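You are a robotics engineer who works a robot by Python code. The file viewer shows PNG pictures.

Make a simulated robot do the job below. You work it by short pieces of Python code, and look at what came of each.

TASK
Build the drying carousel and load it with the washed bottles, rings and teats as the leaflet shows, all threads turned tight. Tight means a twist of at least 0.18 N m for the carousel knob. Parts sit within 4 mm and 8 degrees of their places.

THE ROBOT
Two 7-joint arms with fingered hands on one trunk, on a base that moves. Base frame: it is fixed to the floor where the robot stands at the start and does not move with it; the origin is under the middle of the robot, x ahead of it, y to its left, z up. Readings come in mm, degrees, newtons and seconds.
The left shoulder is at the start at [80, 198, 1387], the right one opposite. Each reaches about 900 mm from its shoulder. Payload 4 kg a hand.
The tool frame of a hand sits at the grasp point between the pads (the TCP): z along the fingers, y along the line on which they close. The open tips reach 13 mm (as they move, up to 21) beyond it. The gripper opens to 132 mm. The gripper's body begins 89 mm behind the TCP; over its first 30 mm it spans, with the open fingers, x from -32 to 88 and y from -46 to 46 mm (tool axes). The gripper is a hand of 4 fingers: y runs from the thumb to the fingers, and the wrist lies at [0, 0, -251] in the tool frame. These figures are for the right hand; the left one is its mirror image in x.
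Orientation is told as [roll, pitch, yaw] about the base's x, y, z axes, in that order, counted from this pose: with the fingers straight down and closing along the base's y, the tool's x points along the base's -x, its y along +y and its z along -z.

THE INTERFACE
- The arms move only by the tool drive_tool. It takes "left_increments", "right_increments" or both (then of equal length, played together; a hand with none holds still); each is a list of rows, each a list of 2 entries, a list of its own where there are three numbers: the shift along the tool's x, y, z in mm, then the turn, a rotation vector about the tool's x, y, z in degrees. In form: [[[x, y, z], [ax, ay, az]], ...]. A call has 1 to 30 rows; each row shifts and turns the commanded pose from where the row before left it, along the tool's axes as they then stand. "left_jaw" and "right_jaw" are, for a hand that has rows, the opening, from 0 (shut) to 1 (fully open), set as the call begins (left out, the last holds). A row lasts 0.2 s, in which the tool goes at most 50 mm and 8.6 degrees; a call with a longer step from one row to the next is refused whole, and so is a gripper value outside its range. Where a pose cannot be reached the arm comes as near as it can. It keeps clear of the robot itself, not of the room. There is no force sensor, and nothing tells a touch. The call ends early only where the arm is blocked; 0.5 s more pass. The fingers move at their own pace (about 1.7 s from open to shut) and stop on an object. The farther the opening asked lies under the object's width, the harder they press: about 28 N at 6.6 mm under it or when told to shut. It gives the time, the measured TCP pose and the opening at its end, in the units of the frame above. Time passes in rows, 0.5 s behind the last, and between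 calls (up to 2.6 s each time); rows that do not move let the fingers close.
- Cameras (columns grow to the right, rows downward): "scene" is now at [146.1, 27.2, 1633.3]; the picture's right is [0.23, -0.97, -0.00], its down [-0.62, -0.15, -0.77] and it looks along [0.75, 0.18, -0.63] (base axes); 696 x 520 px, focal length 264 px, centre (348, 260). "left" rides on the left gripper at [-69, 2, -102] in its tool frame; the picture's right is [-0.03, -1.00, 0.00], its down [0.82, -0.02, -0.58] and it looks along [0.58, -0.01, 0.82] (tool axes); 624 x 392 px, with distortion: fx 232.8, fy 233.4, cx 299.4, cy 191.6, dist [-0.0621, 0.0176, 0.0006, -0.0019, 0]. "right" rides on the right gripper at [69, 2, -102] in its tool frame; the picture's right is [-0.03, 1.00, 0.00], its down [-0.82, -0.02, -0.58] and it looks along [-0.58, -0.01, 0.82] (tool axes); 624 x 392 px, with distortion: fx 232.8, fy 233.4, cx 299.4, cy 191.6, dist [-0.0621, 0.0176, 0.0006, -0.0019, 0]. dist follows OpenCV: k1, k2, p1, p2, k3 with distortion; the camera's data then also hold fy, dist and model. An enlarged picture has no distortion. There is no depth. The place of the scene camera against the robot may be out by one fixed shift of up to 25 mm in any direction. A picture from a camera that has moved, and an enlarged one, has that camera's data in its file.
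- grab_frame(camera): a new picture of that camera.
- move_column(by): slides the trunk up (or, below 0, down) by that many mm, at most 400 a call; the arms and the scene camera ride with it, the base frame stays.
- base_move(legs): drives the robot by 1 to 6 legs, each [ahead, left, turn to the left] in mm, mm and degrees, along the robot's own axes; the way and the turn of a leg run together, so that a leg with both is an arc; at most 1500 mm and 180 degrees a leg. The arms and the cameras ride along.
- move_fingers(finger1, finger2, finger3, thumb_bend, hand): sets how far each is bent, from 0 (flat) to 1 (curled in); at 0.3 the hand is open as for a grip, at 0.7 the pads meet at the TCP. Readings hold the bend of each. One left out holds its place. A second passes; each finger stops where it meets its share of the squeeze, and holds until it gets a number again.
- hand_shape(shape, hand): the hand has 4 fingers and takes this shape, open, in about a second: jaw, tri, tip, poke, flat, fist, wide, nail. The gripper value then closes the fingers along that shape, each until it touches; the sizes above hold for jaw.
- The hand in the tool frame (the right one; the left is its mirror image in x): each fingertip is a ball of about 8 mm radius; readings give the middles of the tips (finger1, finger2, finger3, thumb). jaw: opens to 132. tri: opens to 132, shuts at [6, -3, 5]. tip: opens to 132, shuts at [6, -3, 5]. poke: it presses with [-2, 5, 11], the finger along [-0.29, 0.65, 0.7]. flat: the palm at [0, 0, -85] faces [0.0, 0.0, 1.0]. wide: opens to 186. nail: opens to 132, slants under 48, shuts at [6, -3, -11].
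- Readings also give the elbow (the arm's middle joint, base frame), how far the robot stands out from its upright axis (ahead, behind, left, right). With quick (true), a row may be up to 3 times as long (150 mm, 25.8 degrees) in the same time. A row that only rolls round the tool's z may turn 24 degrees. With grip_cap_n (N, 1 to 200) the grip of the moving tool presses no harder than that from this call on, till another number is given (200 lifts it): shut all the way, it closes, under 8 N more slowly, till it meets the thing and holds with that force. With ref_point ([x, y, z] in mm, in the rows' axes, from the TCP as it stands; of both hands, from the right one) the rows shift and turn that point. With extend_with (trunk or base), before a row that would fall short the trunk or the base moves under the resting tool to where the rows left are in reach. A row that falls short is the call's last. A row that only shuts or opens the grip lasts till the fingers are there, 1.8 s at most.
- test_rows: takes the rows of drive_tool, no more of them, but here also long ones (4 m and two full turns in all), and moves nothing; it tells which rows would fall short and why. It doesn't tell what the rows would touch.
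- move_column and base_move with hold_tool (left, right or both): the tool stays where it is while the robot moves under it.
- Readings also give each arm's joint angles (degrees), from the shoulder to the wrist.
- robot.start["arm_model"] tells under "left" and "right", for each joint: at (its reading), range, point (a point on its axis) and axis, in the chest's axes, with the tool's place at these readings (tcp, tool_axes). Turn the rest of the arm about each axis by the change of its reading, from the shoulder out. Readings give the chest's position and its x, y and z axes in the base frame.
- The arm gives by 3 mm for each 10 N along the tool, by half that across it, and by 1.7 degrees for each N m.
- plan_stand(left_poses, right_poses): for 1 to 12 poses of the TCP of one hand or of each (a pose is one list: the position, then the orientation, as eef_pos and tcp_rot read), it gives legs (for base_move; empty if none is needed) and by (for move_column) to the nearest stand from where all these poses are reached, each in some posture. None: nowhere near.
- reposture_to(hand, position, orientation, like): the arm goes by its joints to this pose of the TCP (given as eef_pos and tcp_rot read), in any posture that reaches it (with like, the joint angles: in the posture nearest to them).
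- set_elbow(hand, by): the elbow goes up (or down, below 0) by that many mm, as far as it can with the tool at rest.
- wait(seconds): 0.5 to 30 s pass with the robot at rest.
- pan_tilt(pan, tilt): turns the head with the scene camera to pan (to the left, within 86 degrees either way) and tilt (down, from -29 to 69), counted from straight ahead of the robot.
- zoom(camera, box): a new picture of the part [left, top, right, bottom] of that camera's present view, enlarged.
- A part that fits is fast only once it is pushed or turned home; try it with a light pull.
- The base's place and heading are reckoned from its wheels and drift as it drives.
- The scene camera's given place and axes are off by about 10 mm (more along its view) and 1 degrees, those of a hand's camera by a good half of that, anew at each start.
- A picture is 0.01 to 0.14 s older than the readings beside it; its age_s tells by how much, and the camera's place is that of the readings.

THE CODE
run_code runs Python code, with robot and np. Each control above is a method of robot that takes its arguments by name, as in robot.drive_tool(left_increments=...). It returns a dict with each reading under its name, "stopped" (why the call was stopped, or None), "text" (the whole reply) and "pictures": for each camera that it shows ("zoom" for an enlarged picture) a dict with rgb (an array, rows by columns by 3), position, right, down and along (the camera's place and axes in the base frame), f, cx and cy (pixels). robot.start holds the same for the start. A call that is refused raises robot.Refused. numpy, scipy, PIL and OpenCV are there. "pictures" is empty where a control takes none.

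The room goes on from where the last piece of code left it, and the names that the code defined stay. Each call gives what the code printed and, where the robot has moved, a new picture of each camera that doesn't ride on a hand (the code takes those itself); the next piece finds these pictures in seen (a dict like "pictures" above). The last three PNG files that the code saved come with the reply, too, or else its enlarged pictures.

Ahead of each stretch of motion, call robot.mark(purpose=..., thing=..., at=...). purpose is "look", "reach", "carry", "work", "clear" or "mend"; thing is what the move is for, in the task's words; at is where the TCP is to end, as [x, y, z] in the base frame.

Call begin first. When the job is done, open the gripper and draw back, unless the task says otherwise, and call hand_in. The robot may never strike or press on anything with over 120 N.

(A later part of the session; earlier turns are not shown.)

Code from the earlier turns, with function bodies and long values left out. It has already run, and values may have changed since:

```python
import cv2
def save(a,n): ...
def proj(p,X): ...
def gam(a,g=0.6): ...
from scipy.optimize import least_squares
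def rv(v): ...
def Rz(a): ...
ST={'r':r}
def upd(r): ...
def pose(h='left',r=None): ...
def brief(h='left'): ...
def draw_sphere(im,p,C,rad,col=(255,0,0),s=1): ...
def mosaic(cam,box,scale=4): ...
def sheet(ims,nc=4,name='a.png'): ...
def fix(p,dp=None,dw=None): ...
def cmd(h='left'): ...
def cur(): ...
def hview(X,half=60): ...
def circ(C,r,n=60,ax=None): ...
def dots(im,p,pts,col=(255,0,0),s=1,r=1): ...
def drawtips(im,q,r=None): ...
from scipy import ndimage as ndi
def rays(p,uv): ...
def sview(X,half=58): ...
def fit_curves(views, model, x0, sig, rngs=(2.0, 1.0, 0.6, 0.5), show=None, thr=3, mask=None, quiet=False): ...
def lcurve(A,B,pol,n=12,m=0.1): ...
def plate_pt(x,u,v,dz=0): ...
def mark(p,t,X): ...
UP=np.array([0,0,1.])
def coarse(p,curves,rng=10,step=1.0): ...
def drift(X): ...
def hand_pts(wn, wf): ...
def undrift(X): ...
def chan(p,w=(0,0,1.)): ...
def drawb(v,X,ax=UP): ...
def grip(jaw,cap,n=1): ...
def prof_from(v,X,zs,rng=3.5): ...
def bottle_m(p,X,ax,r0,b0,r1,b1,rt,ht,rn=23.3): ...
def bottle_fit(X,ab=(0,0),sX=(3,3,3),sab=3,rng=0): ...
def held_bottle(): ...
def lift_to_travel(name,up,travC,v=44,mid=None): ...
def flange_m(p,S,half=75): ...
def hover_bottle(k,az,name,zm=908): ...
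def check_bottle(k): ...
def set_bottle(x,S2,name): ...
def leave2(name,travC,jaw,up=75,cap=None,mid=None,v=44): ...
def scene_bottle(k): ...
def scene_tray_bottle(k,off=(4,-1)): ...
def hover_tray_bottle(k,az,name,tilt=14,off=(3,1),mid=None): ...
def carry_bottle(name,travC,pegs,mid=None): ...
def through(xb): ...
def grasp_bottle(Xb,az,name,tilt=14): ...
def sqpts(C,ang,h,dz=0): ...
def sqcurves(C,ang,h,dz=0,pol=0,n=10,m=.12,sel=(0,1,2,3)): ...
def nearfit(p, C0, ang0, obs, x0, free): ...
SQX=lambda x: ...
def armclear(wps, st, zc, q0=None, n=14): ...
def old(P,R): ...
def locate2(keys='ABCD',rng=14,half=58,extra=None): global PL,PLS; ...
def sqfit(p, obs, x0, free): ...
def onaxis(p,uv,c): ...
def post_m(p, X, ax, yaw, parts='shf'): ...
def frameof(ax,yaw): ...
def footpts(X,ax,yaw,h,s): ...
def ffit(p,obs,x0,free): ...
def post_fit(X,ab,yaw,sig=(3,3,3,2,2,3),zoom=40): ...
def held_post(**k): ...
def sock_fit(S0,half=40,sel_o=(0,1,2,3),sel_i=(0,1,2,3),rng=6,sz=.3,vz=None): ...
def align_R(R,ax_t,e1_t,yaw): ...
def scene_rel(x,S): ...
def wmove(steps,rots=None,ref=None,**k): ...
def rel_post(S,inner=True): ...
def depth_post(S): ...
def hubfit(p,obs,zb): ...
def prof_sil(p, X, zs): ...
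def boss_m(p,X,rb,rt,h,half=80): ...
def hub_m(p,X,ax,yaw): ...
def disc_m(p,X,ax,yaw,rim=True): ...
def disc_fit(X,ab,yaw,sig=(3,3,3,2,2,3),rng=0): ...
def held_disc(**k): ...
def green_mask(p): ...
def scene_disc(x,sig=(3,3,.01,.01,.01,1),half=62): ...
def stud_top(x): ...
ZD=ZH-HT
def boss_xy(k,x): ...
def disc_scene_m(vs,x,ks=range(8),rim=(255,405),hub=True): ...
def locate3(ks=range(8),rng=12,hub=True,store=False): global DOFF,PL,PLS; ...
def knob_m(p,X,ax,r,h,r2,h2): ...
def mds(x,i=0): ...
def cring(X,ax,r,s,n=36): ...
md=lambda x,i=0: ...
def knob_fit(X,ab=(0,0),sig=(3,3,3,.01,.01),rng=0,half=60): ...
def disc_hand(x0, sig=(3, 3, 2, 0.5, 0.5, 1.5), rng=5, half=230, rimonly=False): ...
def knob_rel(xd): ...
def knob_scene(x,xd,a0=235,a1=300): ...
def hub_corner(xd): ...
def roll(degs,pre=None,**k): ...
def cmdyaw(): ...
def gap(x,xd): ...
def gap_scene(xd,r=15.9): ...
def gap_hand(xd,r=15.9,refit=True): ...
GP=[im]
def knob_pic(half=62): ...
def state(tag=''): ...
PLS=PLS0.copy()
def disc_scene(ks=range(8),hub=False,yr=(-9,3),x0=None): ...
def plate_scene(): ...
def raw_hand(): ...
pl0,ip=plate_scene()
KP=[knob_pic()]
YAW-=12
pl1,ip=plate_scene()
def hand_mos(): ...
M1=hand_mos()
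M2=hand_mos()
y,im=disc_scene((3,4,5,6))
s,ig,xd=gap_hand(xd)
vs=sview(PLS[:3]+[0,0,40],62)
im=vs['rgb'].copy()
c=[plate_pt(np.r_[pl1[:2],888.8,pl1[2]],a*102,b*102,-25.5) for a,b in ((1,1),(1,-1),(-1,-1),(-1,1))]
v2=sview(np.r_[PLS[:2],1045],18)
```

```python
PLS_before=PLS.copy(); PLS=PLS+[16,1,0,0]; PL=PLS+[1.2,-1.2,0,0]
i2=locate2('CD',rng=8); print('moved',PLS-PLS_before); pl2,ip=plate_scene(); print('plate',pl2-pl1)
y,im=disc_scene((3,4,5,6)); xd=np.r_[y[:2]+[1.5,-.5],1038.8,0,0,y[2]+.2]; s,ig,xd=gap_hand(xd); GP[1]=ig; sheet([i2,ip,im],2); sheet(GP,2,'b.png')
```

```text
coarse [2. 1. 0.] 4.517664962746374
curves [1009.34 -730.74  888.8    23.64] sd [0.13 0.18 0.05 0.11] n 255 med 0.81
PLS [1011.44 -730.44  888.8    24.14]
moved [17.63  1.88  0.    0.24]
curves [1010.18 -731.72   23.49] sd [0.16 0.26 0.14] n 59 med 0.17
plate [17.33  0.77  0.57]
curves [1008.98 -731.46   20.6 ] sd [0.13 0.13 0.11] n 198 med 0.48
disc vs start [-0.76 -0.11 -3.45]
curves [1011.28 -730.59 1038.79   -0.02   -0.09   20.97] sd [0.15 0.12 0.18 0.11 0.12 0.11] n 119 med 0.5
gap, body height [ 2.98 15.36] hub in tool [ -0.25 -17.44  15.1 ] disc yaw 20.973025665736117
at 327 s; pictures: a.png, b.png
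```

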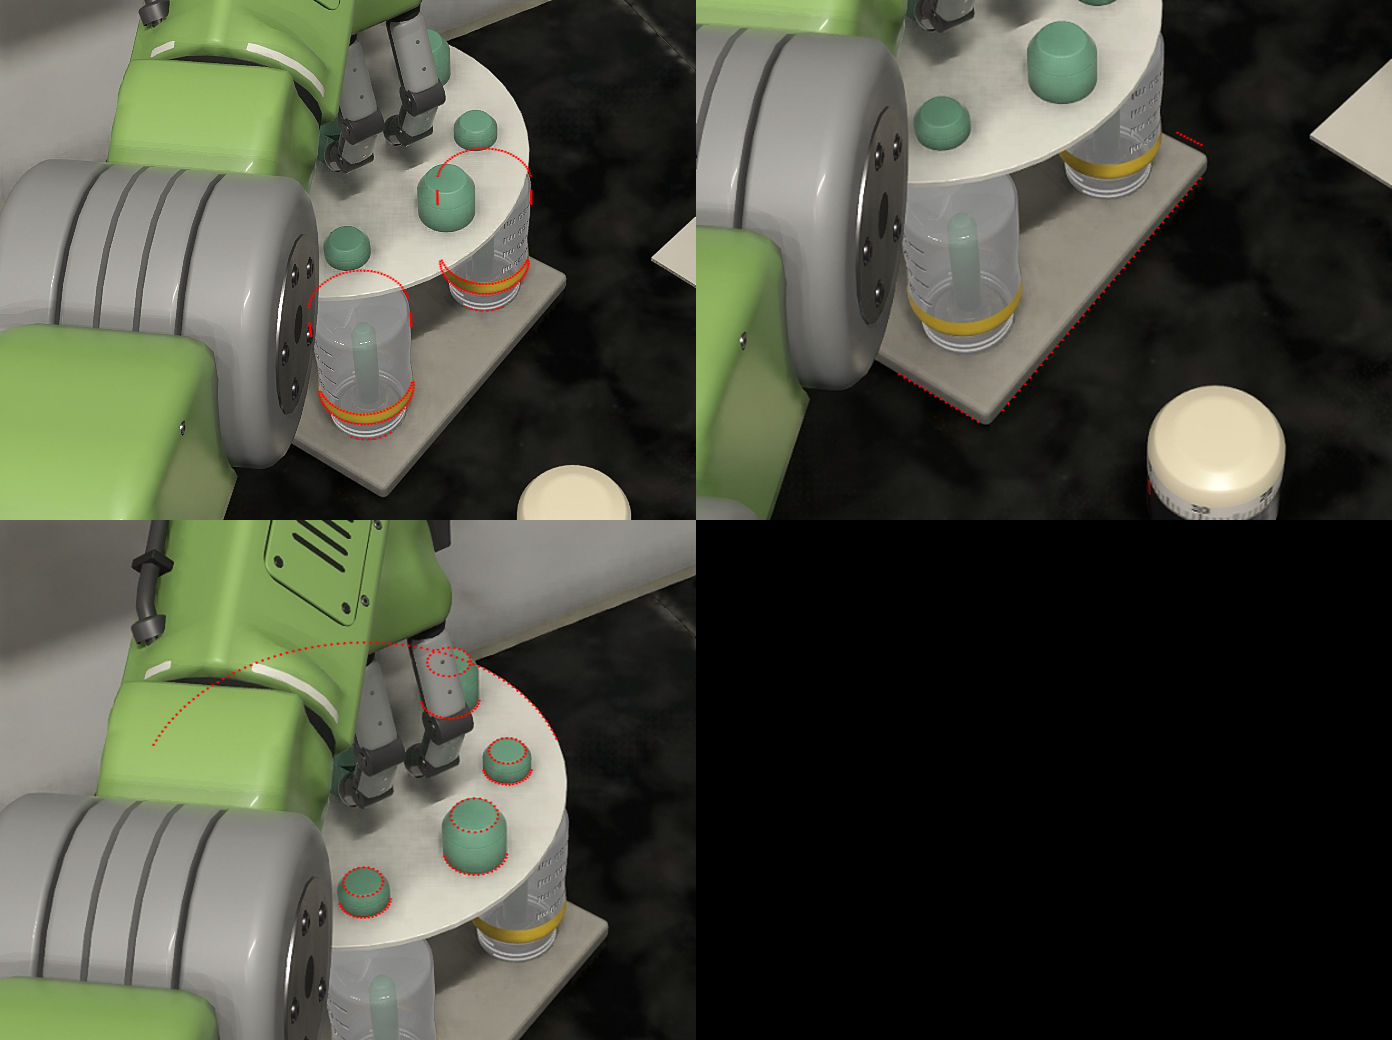

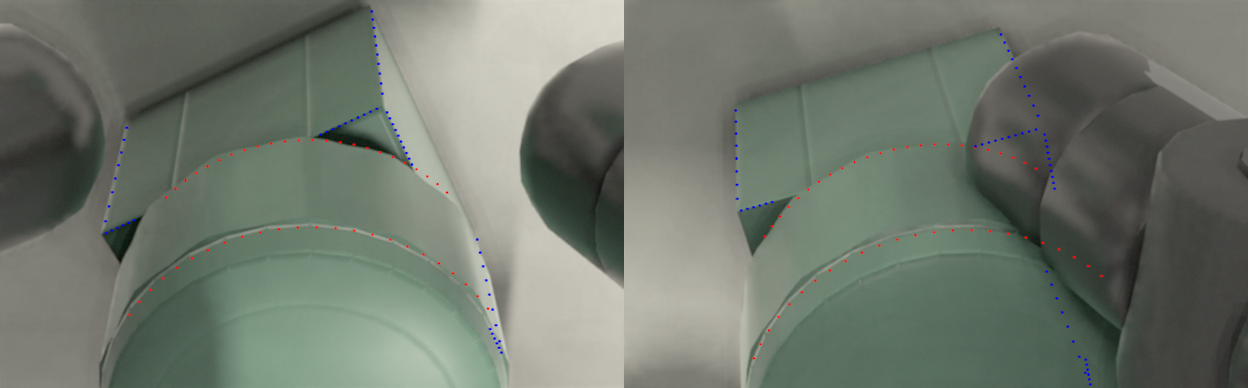

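```python
def world_depth(p,uv):
    D=rays(p,uv); C=p['position']; t=np.where(D[:,2]<-1e-3,(860-C[2])/np.minimum(D[:,2],-1e-3),3000.)
    X=C+D*t[:,None]; Xo=np.array([undrift(q) for q in X]); off=Xo[:,0]<650+0.07*Xo[:,1]; t[off]=(0-C[2])/np.minimum(D[off,2],-.3)
    a=drift([1243,140,0]); b=drift([1243-70,-860,0]); n=np.cross(b-a,UP); n/=np.linalg.norm(n); tw=((a-C)@n)/(D@n); t=np.where((tw>0)&(tw<t),tw,t); return C+D*np.minimum(t,2500)[:,None]
def cam_motion(A,B,mask,show=None):
    ga,gb=[cv2.cvtColor(gam(q['rgb'],.6),cv2.COLOR_RGB2GRAY).astype(np.float32) for q in (A,B)]
    hp=lambda g:np.clip((cv2.GaussianBlur(g,(0,0),1.2)-cv2.GaussianBlur(g,(0,0),10))*5+128,0,255).astype(np.uint8)
    ga,gb=hp(ga),hp(gb); p0=cv2.goodFeaturesToTrack(ga,400,.02,12,mask=mask.astype(np.uint8),blockSize=9)
    p1,st,_=cv2.calcOpticalFlowPyrLK(ga,gb,p0,None,winSize=(31,31),maxLevel=2); k=st[:,0]==1; u0=p0[k,0]+.5; u1=p1[k,0]+.5
    X=world_depth(A,u0); P,R=A['P'],A['R']
    def f(z):
        q=dict(A); D=rv(R@z[3:]); q.update(position=P+R@z[:3]+D@(A['position']-P),right=D@A['right'],down=D@A['down'],along=D@A['along']); return (proj(q,X)-u1).ravel()
    s=least_squares(f,np.zeros(6),loss='cauchy',f_scale=.4); e=np.linalg.norm(f(s.x).reshape(-1,2),axis=1); sd=.5*np.sqrt(np.diag(np.linalg.pinv(s.jac.T@s.jac)))
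    print('hand moved (tool axes)',s.x.round(3),'sd',sd.round(3),'inliers',(e<1).sum(),'of',len(e))
    if show is not None:
        im=gam(A['rgb'],.6).copy()
        for a,b,ee in zip(u0,u1,e): cv2.line(im,tuple(a.astype(int)),tuple((a+(b-a)*5).astype(int)),(255,0,0) if ee<1 else (0,0,255),1); cv2.circle(im,tuple(a.astype(int)),2,(255,0,0) if ee<1 else (0,0,255),-1)
        show.append(im)
    return s.x
def bgmask(A):
    m=np.ones(A['rgb'].shape[:2],np.uint8); xx=np.r_[xd[:2],ZD]
    poly=proj(A,circ(xx,135,60)); cv2.fillPoly(m,[poly.astype(np.int32)],0)
    hp=hand_pts(45,45); hp=np.vstack([hp,hand_pts(0,0)])
    for q in hp:
        X=A['P']+A['R']@q[:3]; z=(X-A['position'])@A['along']
        if z>8 and q[0]>-30: u,v=proj(A,X); cv2.circle(m,(int(u),int(v)),int((q[3]+3)*A['f']/z),0,-1)
    return m
sh=[]; cam_motion(M1,M2,bgmask(M1),sh); save(sh[0],'a.png')
im=gam(M2['rgb'],.6).copy()
for sx in (-18,19):
    for sy in (23.2,-23.2): draw_sphere(im,M2,M2['P']+M2['R']@[sx,sy,5],8,(0,160,255))
save(im[150:520,380:850].repeat(2,0).repeat(2,1),'b.png')
```

```text
hand moved (tool axes) [-0.54 -1.58 -2.11 -0.01  0.01 -0.04] sd [0.16 0.23 0.31 0.02 0.03 0.02] inliers 62 of 82
at 327 s; pictures: a.png, b.png
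```

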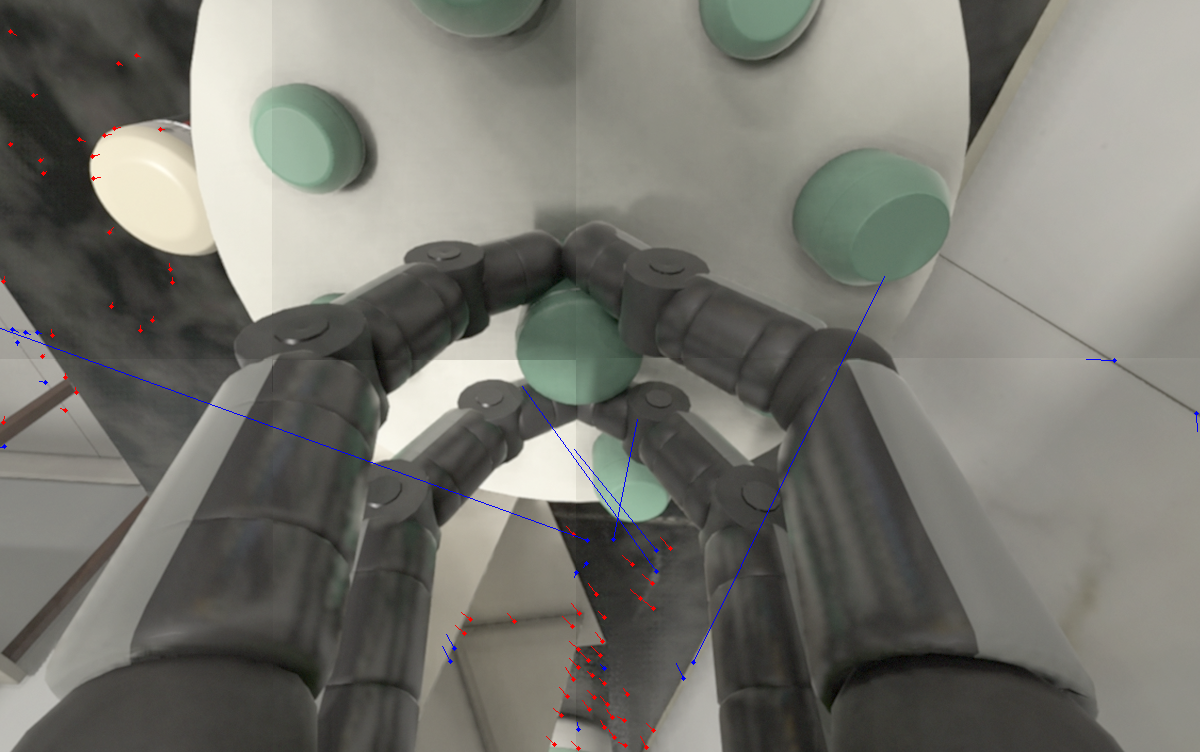

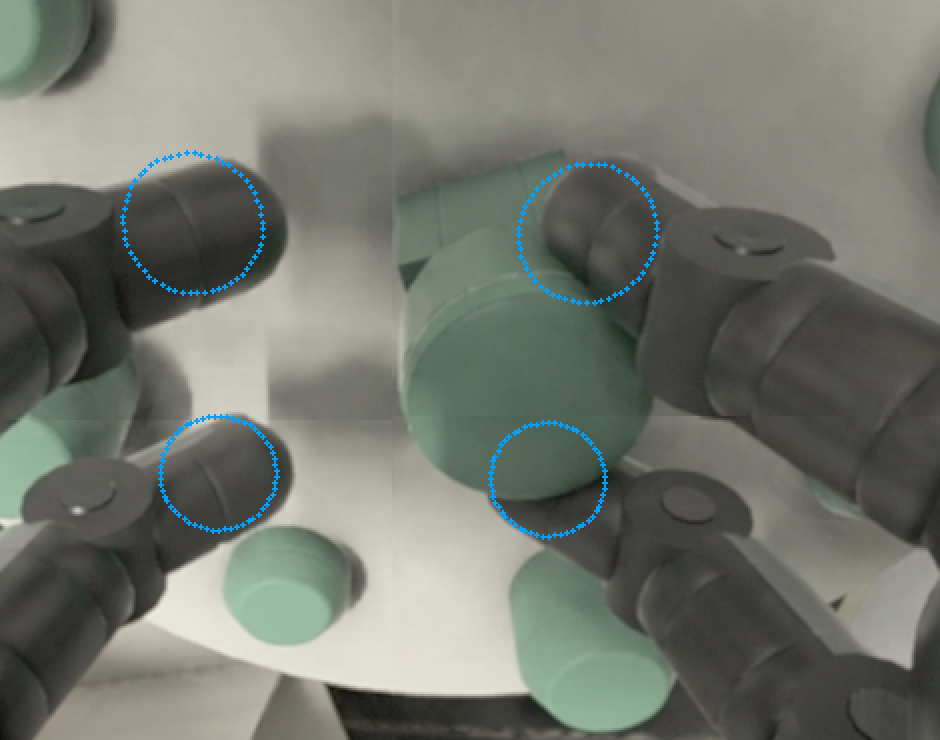

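```python
mark("mend","carousel base, slid by the fingers",pose()[0])
grip(0.0,16,n=6); state(); brief()
PLS=PLS_before.copy(); PL=PLS+[1.2,-1.2,0,0]; pl3,ip=plate_scene(); print('plate vs before',pl3-pl0); y,im=disc_scene((3,4,5,6))
xd=np.r_[y[:2]+[1.5,-.5],1038.8,0,0,y[2]+.2]; xd,i3=disc_hand(xd,rng=3); P,R=cur(); print('hub in tool',R.T@(xd[:3]-P)); Ma=hand_mos(); KP=[knob_pic()]; sheet([ip,im,gam(KP[0]['rgb'],.6),i3],2)
```

```text
grip 328.7 17.6 [[-18.0, 5.7, -0.4], [18.5, 0.5, -2.1], [18.3, -8.2, 2.7], [-19.6, -13.8, 3.4]]
 yaw [0.2, -0.2, 92.6] want 92.9 tips [[-18.0, 5.7, -0.4], [18.5, 0.5, -2.1], [18.3, -8.2, 2.7], [-19.6, -13.8, 3.4]] cmd-meas [-1.74 -0.34  0.64]
t 328.7 pos [996.7, -730.6, 1051.8] rot [0.2, -0.2, 92.6] w 17.6 q [29.8, 40.7, 25.1, 41.3, 128.4, 136.7, -11.2] elb [755.9, -541.5, 1252.3] base [324.5, -374.0, -67.6] chestz 1413.9
curves [ 992.31 -734.     23.61] sd [2.78 1.55 0.89] n 17 med 0.33
plate vs before [-0.21 -1.13  0.76]
curves [ 995.49 -731.01   23.67] sd [0.22 0.21 0.17] n 161 med 1.1
disc vs start [ 3.38  2.21 -0.13]
curves [ 999.88 -734.34 1037.95   -0.29   -0.43   23.04] sd [0.3  0.23 0.27 0.23 0.29 0.17] n 54 med 0.67
hub in tool [ 3.54 -3.96 14.3 ]
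at 329 s; pictures: scene, a.png
```

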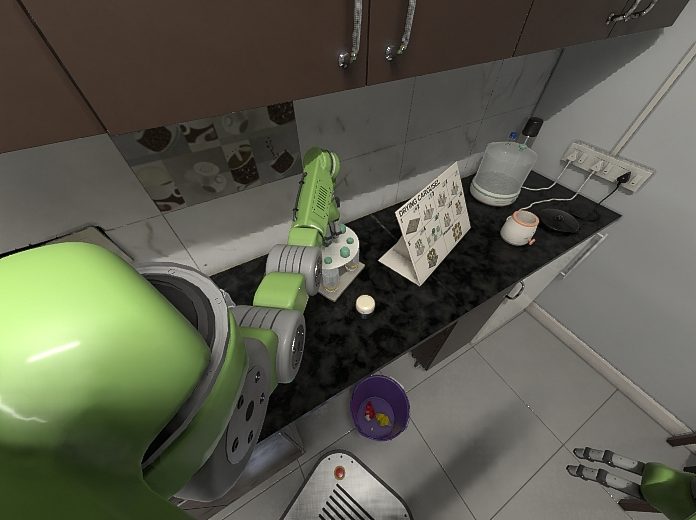

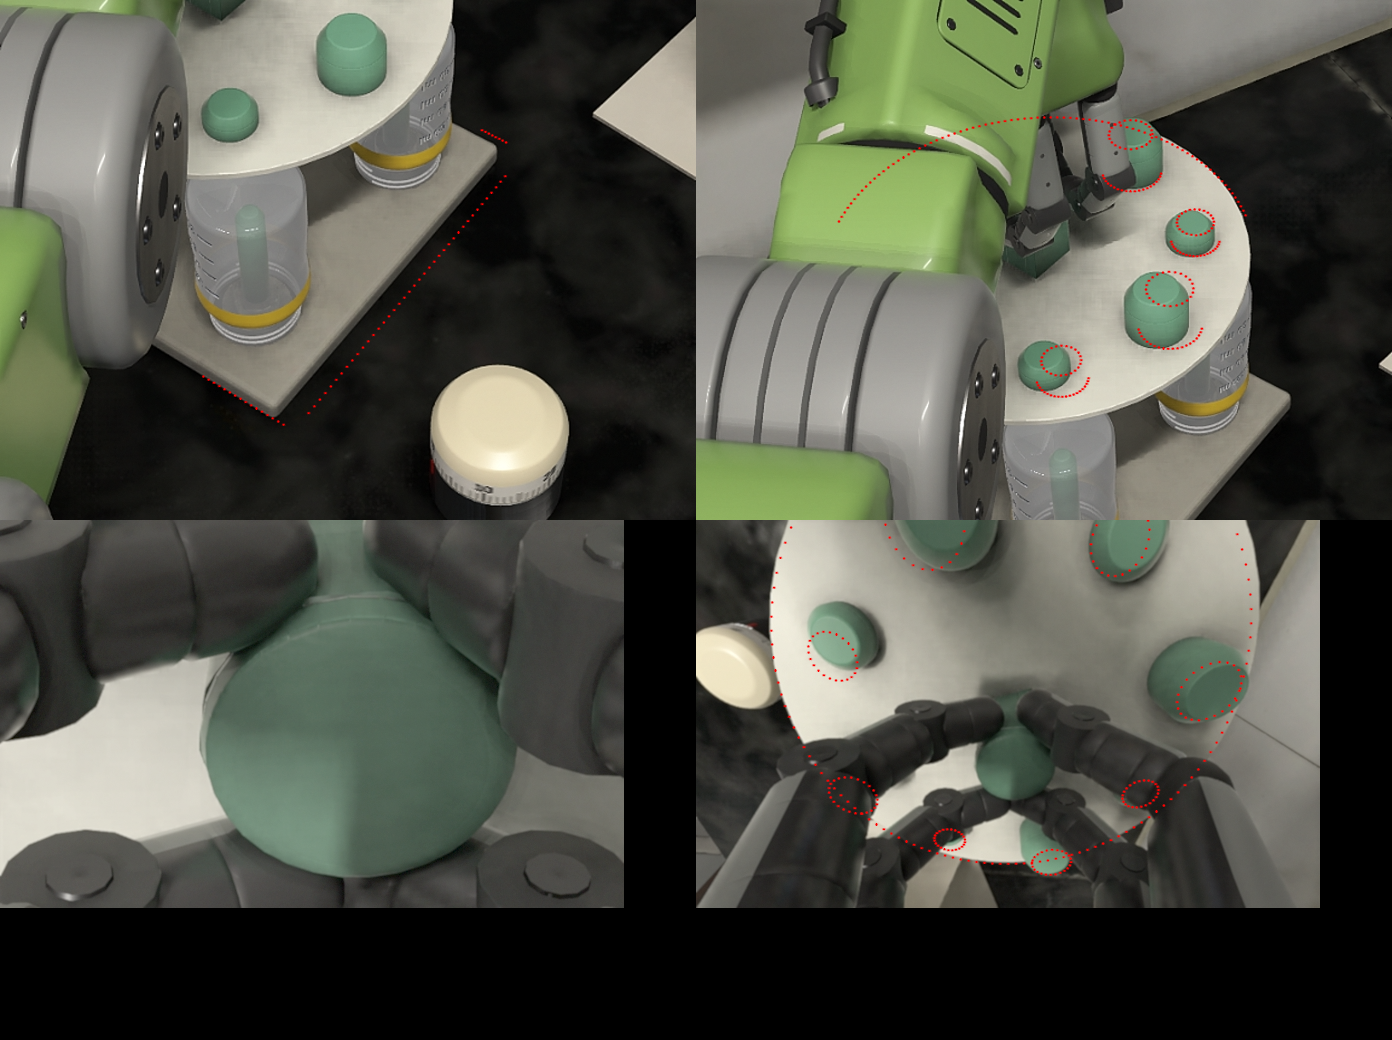

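```python
r=upd(robot.move_fingers(finger1=.54,thumb_bend=.54,hand='left')); print(r['left_fingertips'],r['left_bend']); KP.append(knob_pic(90))
r=upd(robot.move_fingers(finger2=.54,finger3=.54,hand='left')); print(r['left_fingertips'],r['left_bend']); KP.append(knob_pic(90)); state()
def plate_scene(x0=None,rng=14):
    vs=sview(PLS[:3]+[-70,-20,-14],48); sh=[]
    def md(x,i=0):
        c=[plate_pt(np.r_[x[:2],888.8,x[2]],a*102,b*102,-14.5) for a,b in ((1,1),(1,-1),(-1,-1),(-1,1))]
        return [lcurve(c[2]-[0,0,11],c[3]-[0,0,11],0,40,.06),lcurve(c[3]-[0,0,11],c[3]+(c[0]-c[3])*.3-[0,0,11],0,16)]
    x0=np.array(pl0 if x0 is None else x0,float); d,sc=coarse(vs,md(x0),rng,1.); x=fit_curves([vs],md,x0+[d[0],d[1],0],[3,3,2],rngs=(2,1.2,.8),thr=2,show=sh); return x,sh[0]
def where():
    global PLS,PL,xd
    p,ip=plate_scene(); print('plate vs its first place',p-pl0); PLS=PLS_before+np.r_[(p-pl0)[:2],0,(p-pl0)[2]]; PL=PLS+[1.2,-1.2,0,0]
    y,im=disc_scene((3,4,5,6)); xd=np.r_[y[:2]+[1.5,0],1038.8,0,0,y[2]+.2]; xd,i3=disc_hand(xd,sig=(3,3,2,.15,.15,1.5),rng=3); P,R=cur(); print('hub in tool',R.T@(xd[:3]-P)); return [ip,im,i3]
ims=where(); sheet(ims+[gam(k['rgb'],.6) for k in KP[1:]],2)
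```

```text
[[-18.6, 28.5, 3.2], [18.5, 0.5, -2.1], [18.2, -8.1, 2.2], [-18.5, -33.9, 4.0]] [0.58, 0.75, 0.71, 0.53]
[[-17.9, 34.1, 4.7], [18.0, 34.5, 5.4], [18.3, -34.0, 4.2], [-19.1, -33.9, 4.7]] [0.54, 0.54, 0.54, 0.54]
 yaw [0.1, 0.0, 93.0] want 92.9 tips [[-17.9, 34.1, 4.7], [18.0, 34.5, 5.4], [18.3, -34.0, 4.2], [-19.1, -33.9, 4.7]] cmd-meas [-0.23  0.22 -0.82]
curves [1002.09 -730.74   23.09] sd [0.16 0.26 0.14] n 59 med 0.08
plate vs its first place [9.58 2.12 0.24]
curves [1000.95 -730.73   19.84] sd [0.13 0.13 0.11] n 198 med 0.42
disc vs start [-0.74  0.37 -4.2 ]
curves [1002.81 -730.37 1038.95    0.     -0.06   20.34] sd [0.16 0.14 0.17 0.12 0.12 0.13] n 117 med 0.49
hub in tool [-0.82 -8.48 14.59]
at 332 s; pictures: scene, a.png
```

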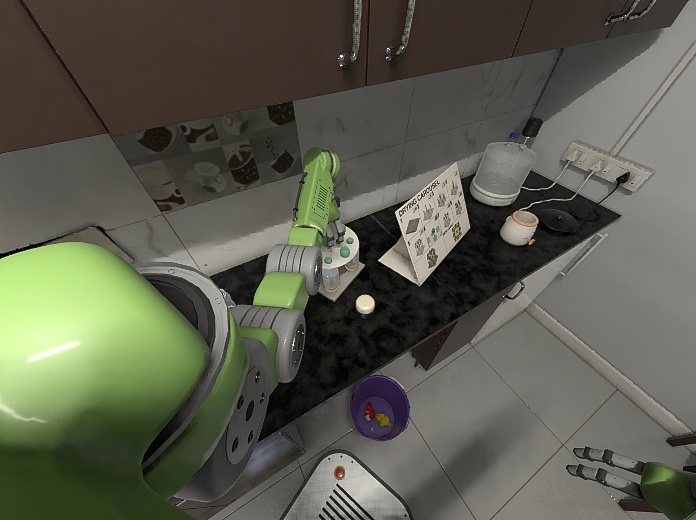

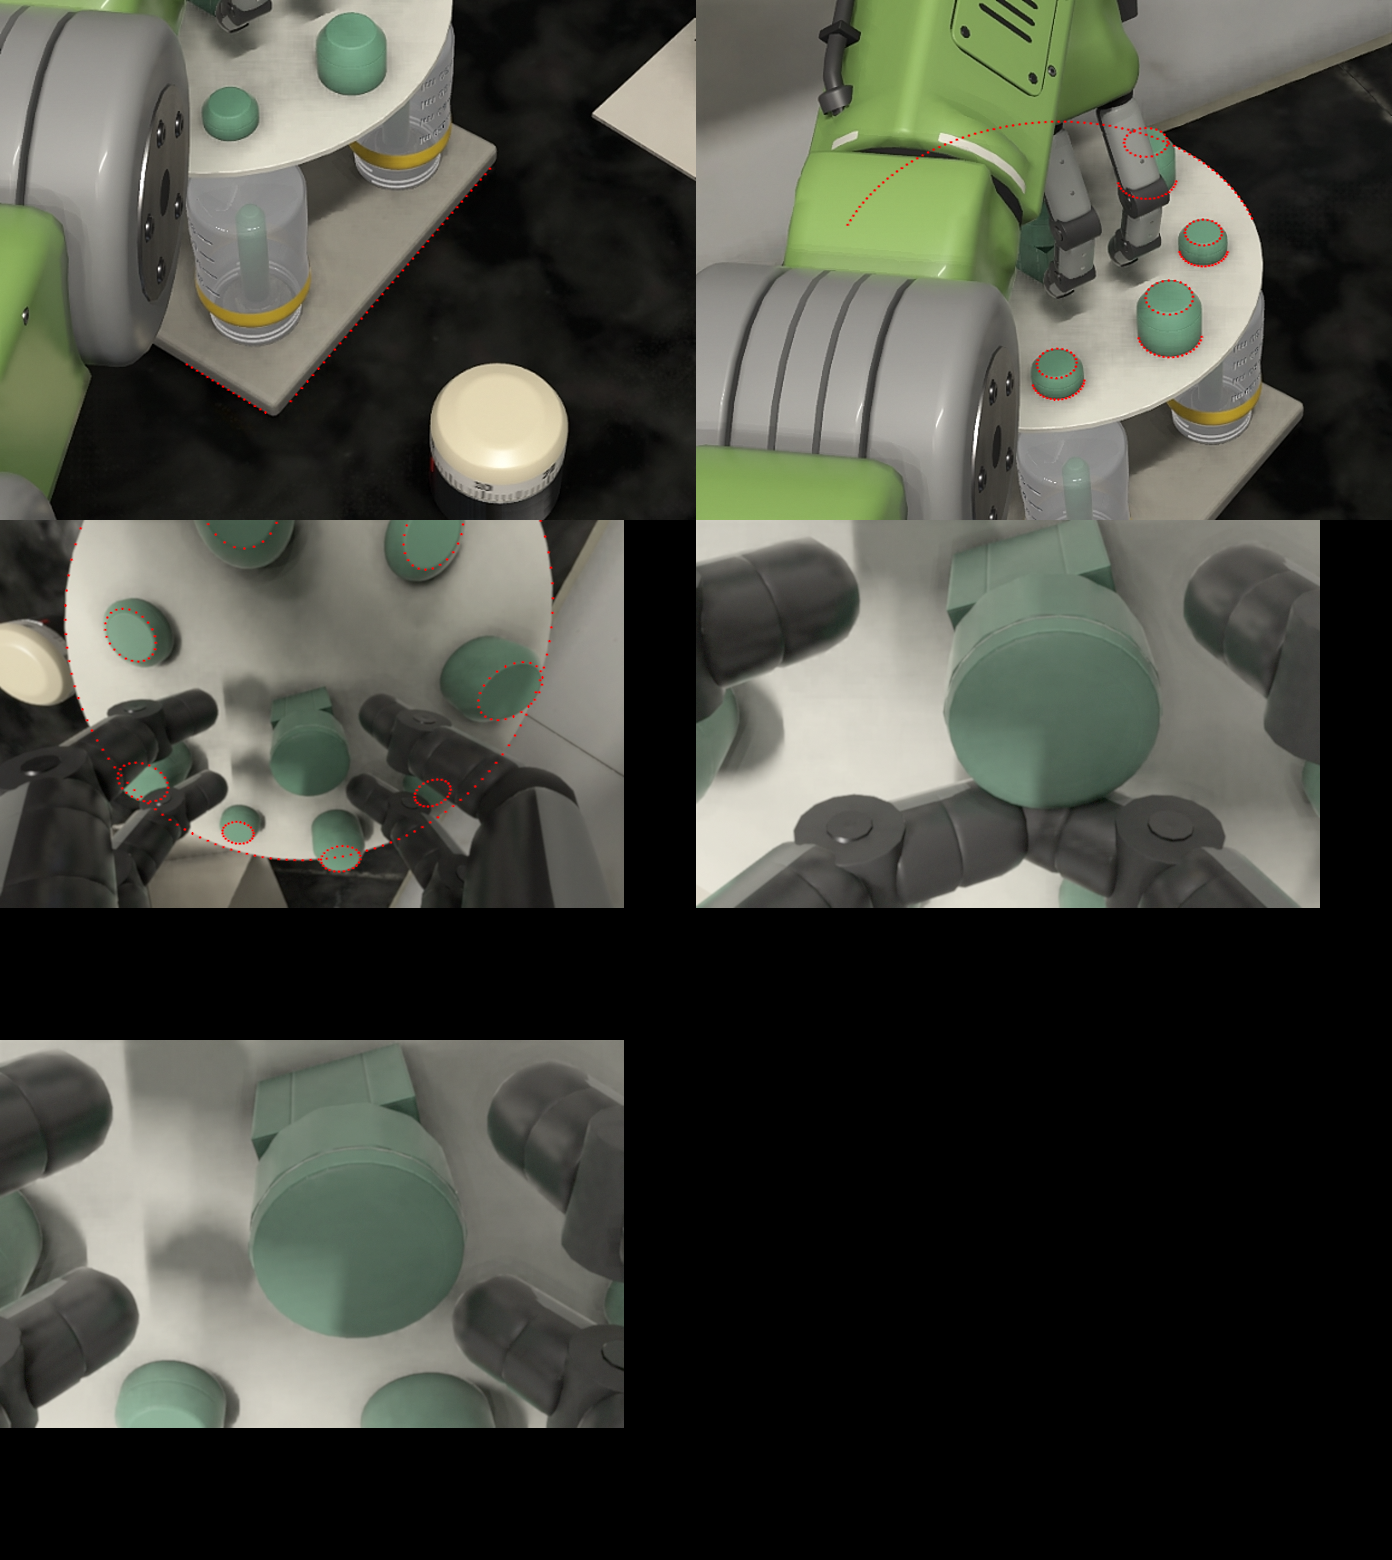

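```python
s,ig,xd=gap_hand(xd,refit=False)
def unwrap(v,C,z0=-1,z1=20,a0=-80,a1=80,r=15.9):
    az=np.degrees(np.arctan2(*(v['position']-C)[1::-1])); A=np.radians(az+np.arange(a0,a1,.2)); Zs=np.arange(z1,z0,-.06)
    P=C+np.stack(np.broadcast_arrays(r*np.cos(A)[None,:],r*np.sin(A)[None,:],Zs[:,None]),-1); uv=(proj(v,P)-.5).astype(np.float32)
    im=cv2.remap(v['rgb'],uv[...,0],uv[...,1],cv2.INTER_CUBIC).astype(np.float32).mean(-1); im=np.clip((cv2.GaussianBlur(im,(0,0),1.5)-cv2.GaussianBlur(im,(0,0),25))*10+128,0,255).astype(np.uint8); im=np.repeat(im[...,None],3,-1)
    for a in np.arange(np.ceil((az+a0)/10)*10,az+a1,10): j=int((a-az-a0)/.2); cv2.line(im,(j,0),(j,8),(255,0,0),1); cv2.putText(im,str(int(a%360)),(j-12,22),0,.4,(255,0,0),1)
    return im
C=xd[:3]+[0,0,s[0]]; v=hview(C+[0,0,8],46); xk,imk,_=knob_fit(C,sig=(2,2,.01,.01,.01),rng=1); sheet([unwrap(v,xk[:3]),ig,gam(v['rgb'],.6)],1)
```

```text
gap, body height [ 2.71 15.25] hub in tool [-0.86 -8.46 15.05] disc yaw 20.336436193593904
curves [1002.86 -730.56 1041.66   -0.      0.  ] sd [0.1  0.09 0.01 0.01 0.01] n 70 med 0.71
knob base in tool [-0.67 -8.5  12.34] [ 0.  0. -1.]
at 332 s; pictures: a.png
```

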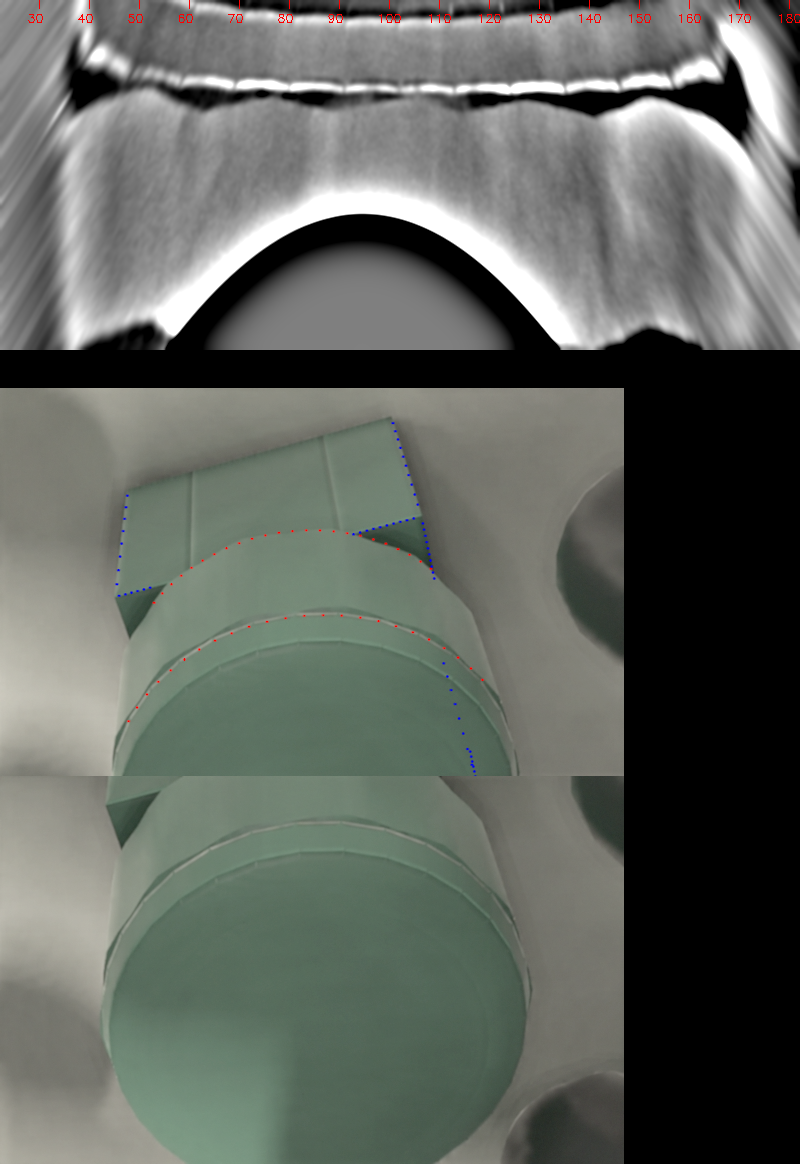

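```python
def facet_pic():
    global xd
    C=xd[:3]+[0,0,2.7]; v=hview(C+[0,0,6],58); xk,imk,_=knob_fit(C,sig=(2,2,.01,.01,.01),rng=1); return unwrap(v,xk[:3],z0=2)
FP=[facet_pic()]
P,R=cur(); e=cmd()-P; hub=R.T@(xd[:3]-P); d=R@np.array([hub[0]-19,hub[1],0])-e*.7; mark("reach","knob",P+d)
wmove([d*.35,d*.45,d*.2],grip_cap_n=60)
xd,i3=disc_hand(xd,sig=(3,3,2,.15,.15,1.5),rng=2); P,R=cur(); print('hub in tool',R.T@(xd[:3]-P)); v=hview(xd[:3]+[0,0,10],95); im=gam(v['rgb'],.6).copy(); drawtips(im,v); sheet([im,i3],2); save(FP[0],'b.png')
```

```text
curves [1002.78 -730.59 1041.65   -0.      0.  ] sd [0.1  0.09 0.01 0.01 0.01] n 73 med 0.6
knob base in tool [-0.64 -8.42 12.35] [ 0.  0. -1.]
t 332.9 pos [1002.8, -712.4, 1051.7] rot [0.1, 0.0, 93.0] w 53.8 q [31.8, 39.3, 26.1, 43.3, 126.7, 139.3, -14.7] elb [757.8, -533.5, 1242.9] base [324.6, -374.0, -67.6] chestz 1409.9
curves [1001.86 -731.5  1037.51    0.01   -0.17   20.41] sd [0.17 0.14 0.25 0.13 0.12 0.12] n 116 med 0.77
hub in tool [19.56  1.41 15.02]
at 333 s; pictures: scene, a.png, b.png
```

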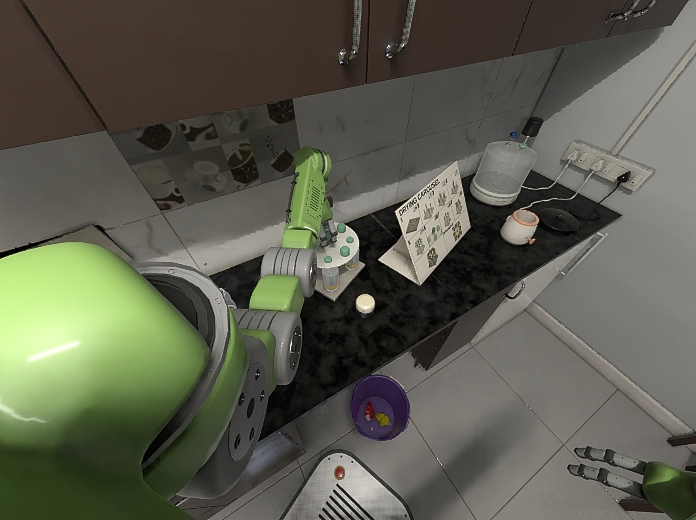

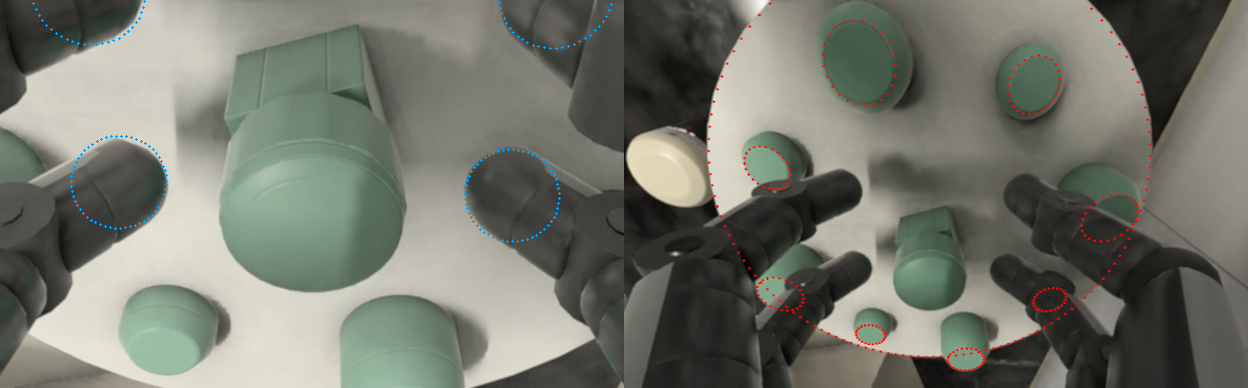

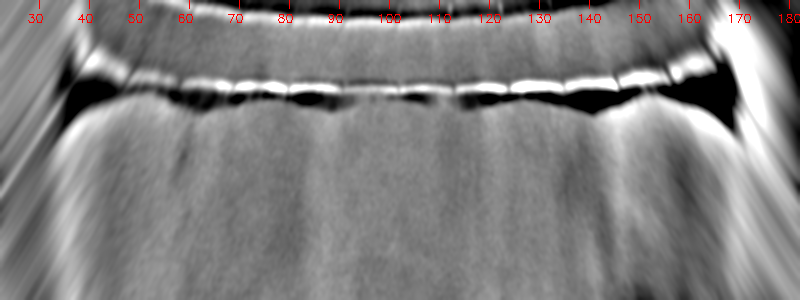

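```python
mark("work","knob",pose()[0])
r=upd(robot.move_fingers(finger2=.72,finger3=.72,hand='left')); print(r['left_fingertips'],r['left_bend']); brief()
def warp_to(A,B):
    # picture B redrawn from the camera of A, over the room's surfaces
    h,w=A['rgb'].shape[:2]; gu,gv=np.meshgrid(np.linspace(0,w,w//8+1),np.linspace(0,h,h//8+1)); X=world_depth(A,np.c_[gu.ravel(),gv.ravel()]); uv=proj(B,X).reshape(*gu.shape,2)
    yy,xx=np.mgrid[0:h,0:w]; cs=[(yy+.5)*(gu.shape[0]-1)/h,(xx+.5)*(gu.shape[1]-1)/w]; mp=[(ndi.map_coordinates(uv[...,k],cs,order=1)-.5).astype(np.float32) for k in (0,1)]
    q=dict(A); q['rgb']=cv2.remap(B['rgb'],*mp,cv2.INTER_CUBIC); return q,cv2.remap(bgmask(B),*mp,cv2.INTER_NEAREST)
def lag(A,B,deg,ref):
    # how far the hand of B is from A turned by deg about ref
    Rn=A['R']@Rz(deg); Pn=A['P']+A['R']@ref-Rn@ref; D=Rn@A['R'].T; Bp=dict(B); Bp.update(P=Pn,R=Rn,position=Pn+D@(A['position']-A['P']),right=D@A['right'],down=D@A['down'],along=D@A['along'])
    W,m=warp_to(A,Bp); return cam_motion(A,W,cv2.erode(m&bgmask(A),np.ones((15,15),np.uint8)))
REF=np.array([19.4,1.0,5]); Ma=hand_mos(); KP=[hview(xd[:3]+[0,0,10],85)]; TOT=0
def twist(degs):
    global TOT,YAW,xd
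    r=upd(robot.drive_tool(left_increments=[[[0,0,0],[0,0,float(d)]] for d in degs],ref_point=[float(v) for v in REF])); TOT+=sum(degs); YAW-=sum(degs); state()
    Mb=hand_mos(); lag(Ma,Mb,TOT,REF); y,im=disc_scene((3,4,5,6)); p,_=plate_scene(rng=12); print('plate',p-pl0); xd[5]=y[2]+.3; xd,i3=disc_hand(xd,sig=(3,3,2,.15,.15,1.5),rng=2)
    FP.append(facet_pic()); KP.append(hview(xd[:3]+[0,0,10],85)); sheet([gam(k['rgb'],.6) for k in KP[-2:]],2); sheet(FP[-2:],1,'b.png'); return Mb
Mb=twist([4,4,2])
```

```text
[[-17.9, 34.1, 4.7], [18.0, 22.0, 6.6], [17.5, -21.0, 7.0], [-19.1, -33.9, 4.7]] [0.54, 0.61, 0.62, 0.54]
t 334.0 pos [1001.7, -711.4, 1054.3] rot [0.1, 0.1, 93.0] w 53.8 q [31.8, 39.1, 26.3, 43.3, 126.5, 139.5, -14.8] elb [757.8, -533.5, 1242.9] base [324.6, -374.0, -67.6] chestz 1409.9
 yaw [0.4, 0.0, 83.1] want 82.9 tips [[-17.9, 34.1, 4.7], [18.5, 22.5, 7.9], [17.5, -21.0, 7.0], [-19.1, -33.9, 4.7]] cmd-meas [ 0.16 -0.3  -0.86]
hand moved (tool axes) [ 0.23 -0.35 -0.29 -0.31 -0.09 -0.03] sd [0.46 1.21 0.83 0.17 0.07 0.07] inliers 17 of 34
curves [1001.   -730.69   19.85] sd [0.12 0.11 0.1 ] n 217 med 0.38
disc vs start [-0.68  0.42 -4.19]
curves [1001.85 -730.7    23.1 ] sd [0.16 0.26 0.14] n 59 med 0.07
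plate [9.33 2.17 0.25]
curves [1001.17 -731.34 1037.2     0.02   -0.23   20.25] sd [0.18 0.13 0.24 0.12 0.12 0.12] n 110 med 0.51
curves [1000.88 -730.9  1039.9     0.      0.  ] sd [0.13 0.1  0.01 0.01 0.01] n 82 med 1.01
knob base in tool [19.72  1.41 14.16] [-0.    0.01 -1.  ]
at 335 s; pictures: scene, a.png, b.png
```

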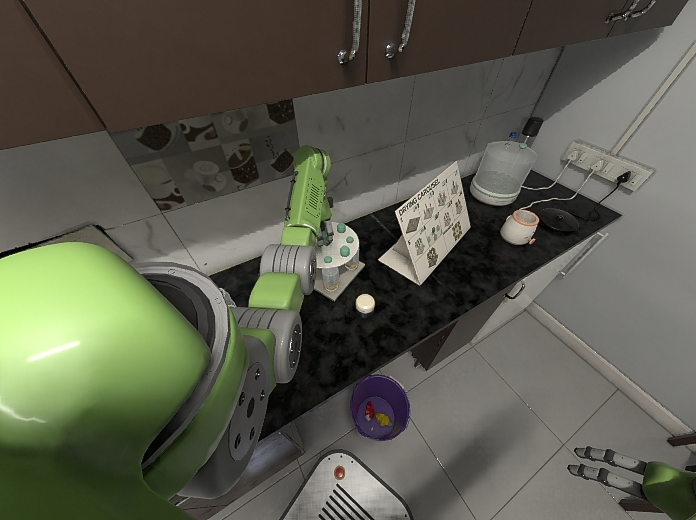

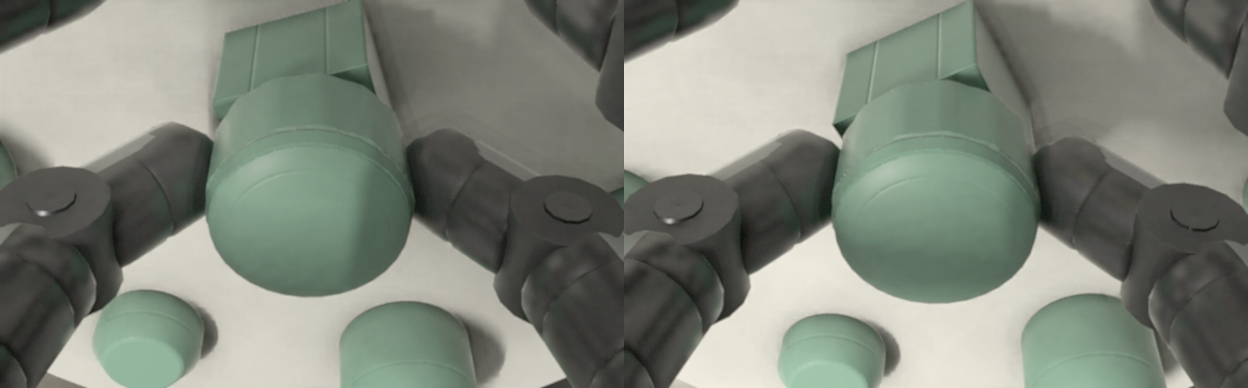

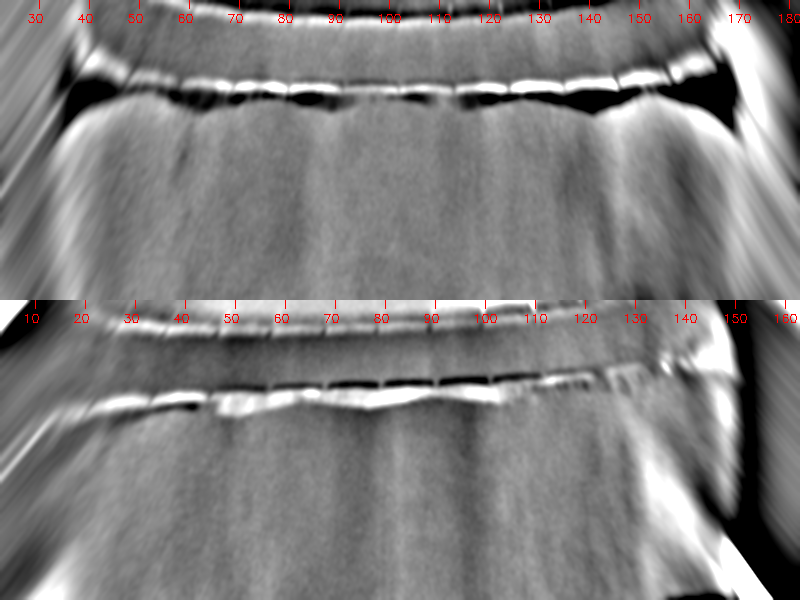

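```python
def screw(deg,dz=0,step=8.4):
    global YAW,xd
    n=int(np.ceil(abs(deg)/step))+1; w=np.ones(n); w[0]=w[-1]=.5; w/=w.sum()
    rows=[[[0,0,round(dz*k,3)],[0,0,round(deg*k,3)]] for k in w]
    t=robot.test_rows(left_increments=rows,ref_point=[float(v) for v in REF])
    if 'every row is in reach' not in t: print(t['text']); return
    r=upd(robot.drive_tool(left_increments=rows,ref_point=[float(v) for v in REF])); YAW-=deg; brief(); state()
def look_knob():
    global xd
    y,im=disc_scene((3,4,5,6)); p,_=plate_scene(rng=12); print('plate',p-pl0); xd[5]=y[2]+.3; s,ig,xd=gap_hand(xd); KP.append(hview(xd[:3]+[0,0,10],85)); sheet([gam(k['rgb'],.6) for k in KP[-2:]]+[ig],2)
screw(138,.5); look_knob()
```

```text
t 339.0 pos [1012.3, -746.3, 1053.2] rot [0.1, 0.2, -55.1] w 53.8 q [29.5, 48.7, 31.7, 16.0, 139.4, 119.1, -147.6] elb [768.6, -556.5, 1306.1] base [324.5, -373.9, -67.5] chestz 1409.4
 yaw [0.1, 0.2, -55.1] want -55.1 tips [[-17.9, 34.1, 4.7], [18.1, 22.9, 8.1], [17.8, -19.2, 7.9], [-19.1, -33.9, 4.7]] cmd-meas [ 0.59 -1.41 -0.27]
curves [1001.08 -730.91   19.89] sd [0.12 0.13 0.11] n 217 med 0.47
disc vs start [-0.6   0.2  -4.15]
curves [1001.8  -730.72   23.09] sd [0.16 0.26 0.14] n 59 med 0.14
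plate [9.29 2.15 0.24]
curves [ 999.89 -728.43 1037.71    0.     -0.19   20.37] sd [0.18 0.15 0.28 0.14 0.13 0.13] n 116 med 0.83
gap, body height [ 2.13 15.08] hub in tool [20.61  1.69 15.92] disc yaw 20.37069566446829
at 339 s; pictures: scene, a.png
```

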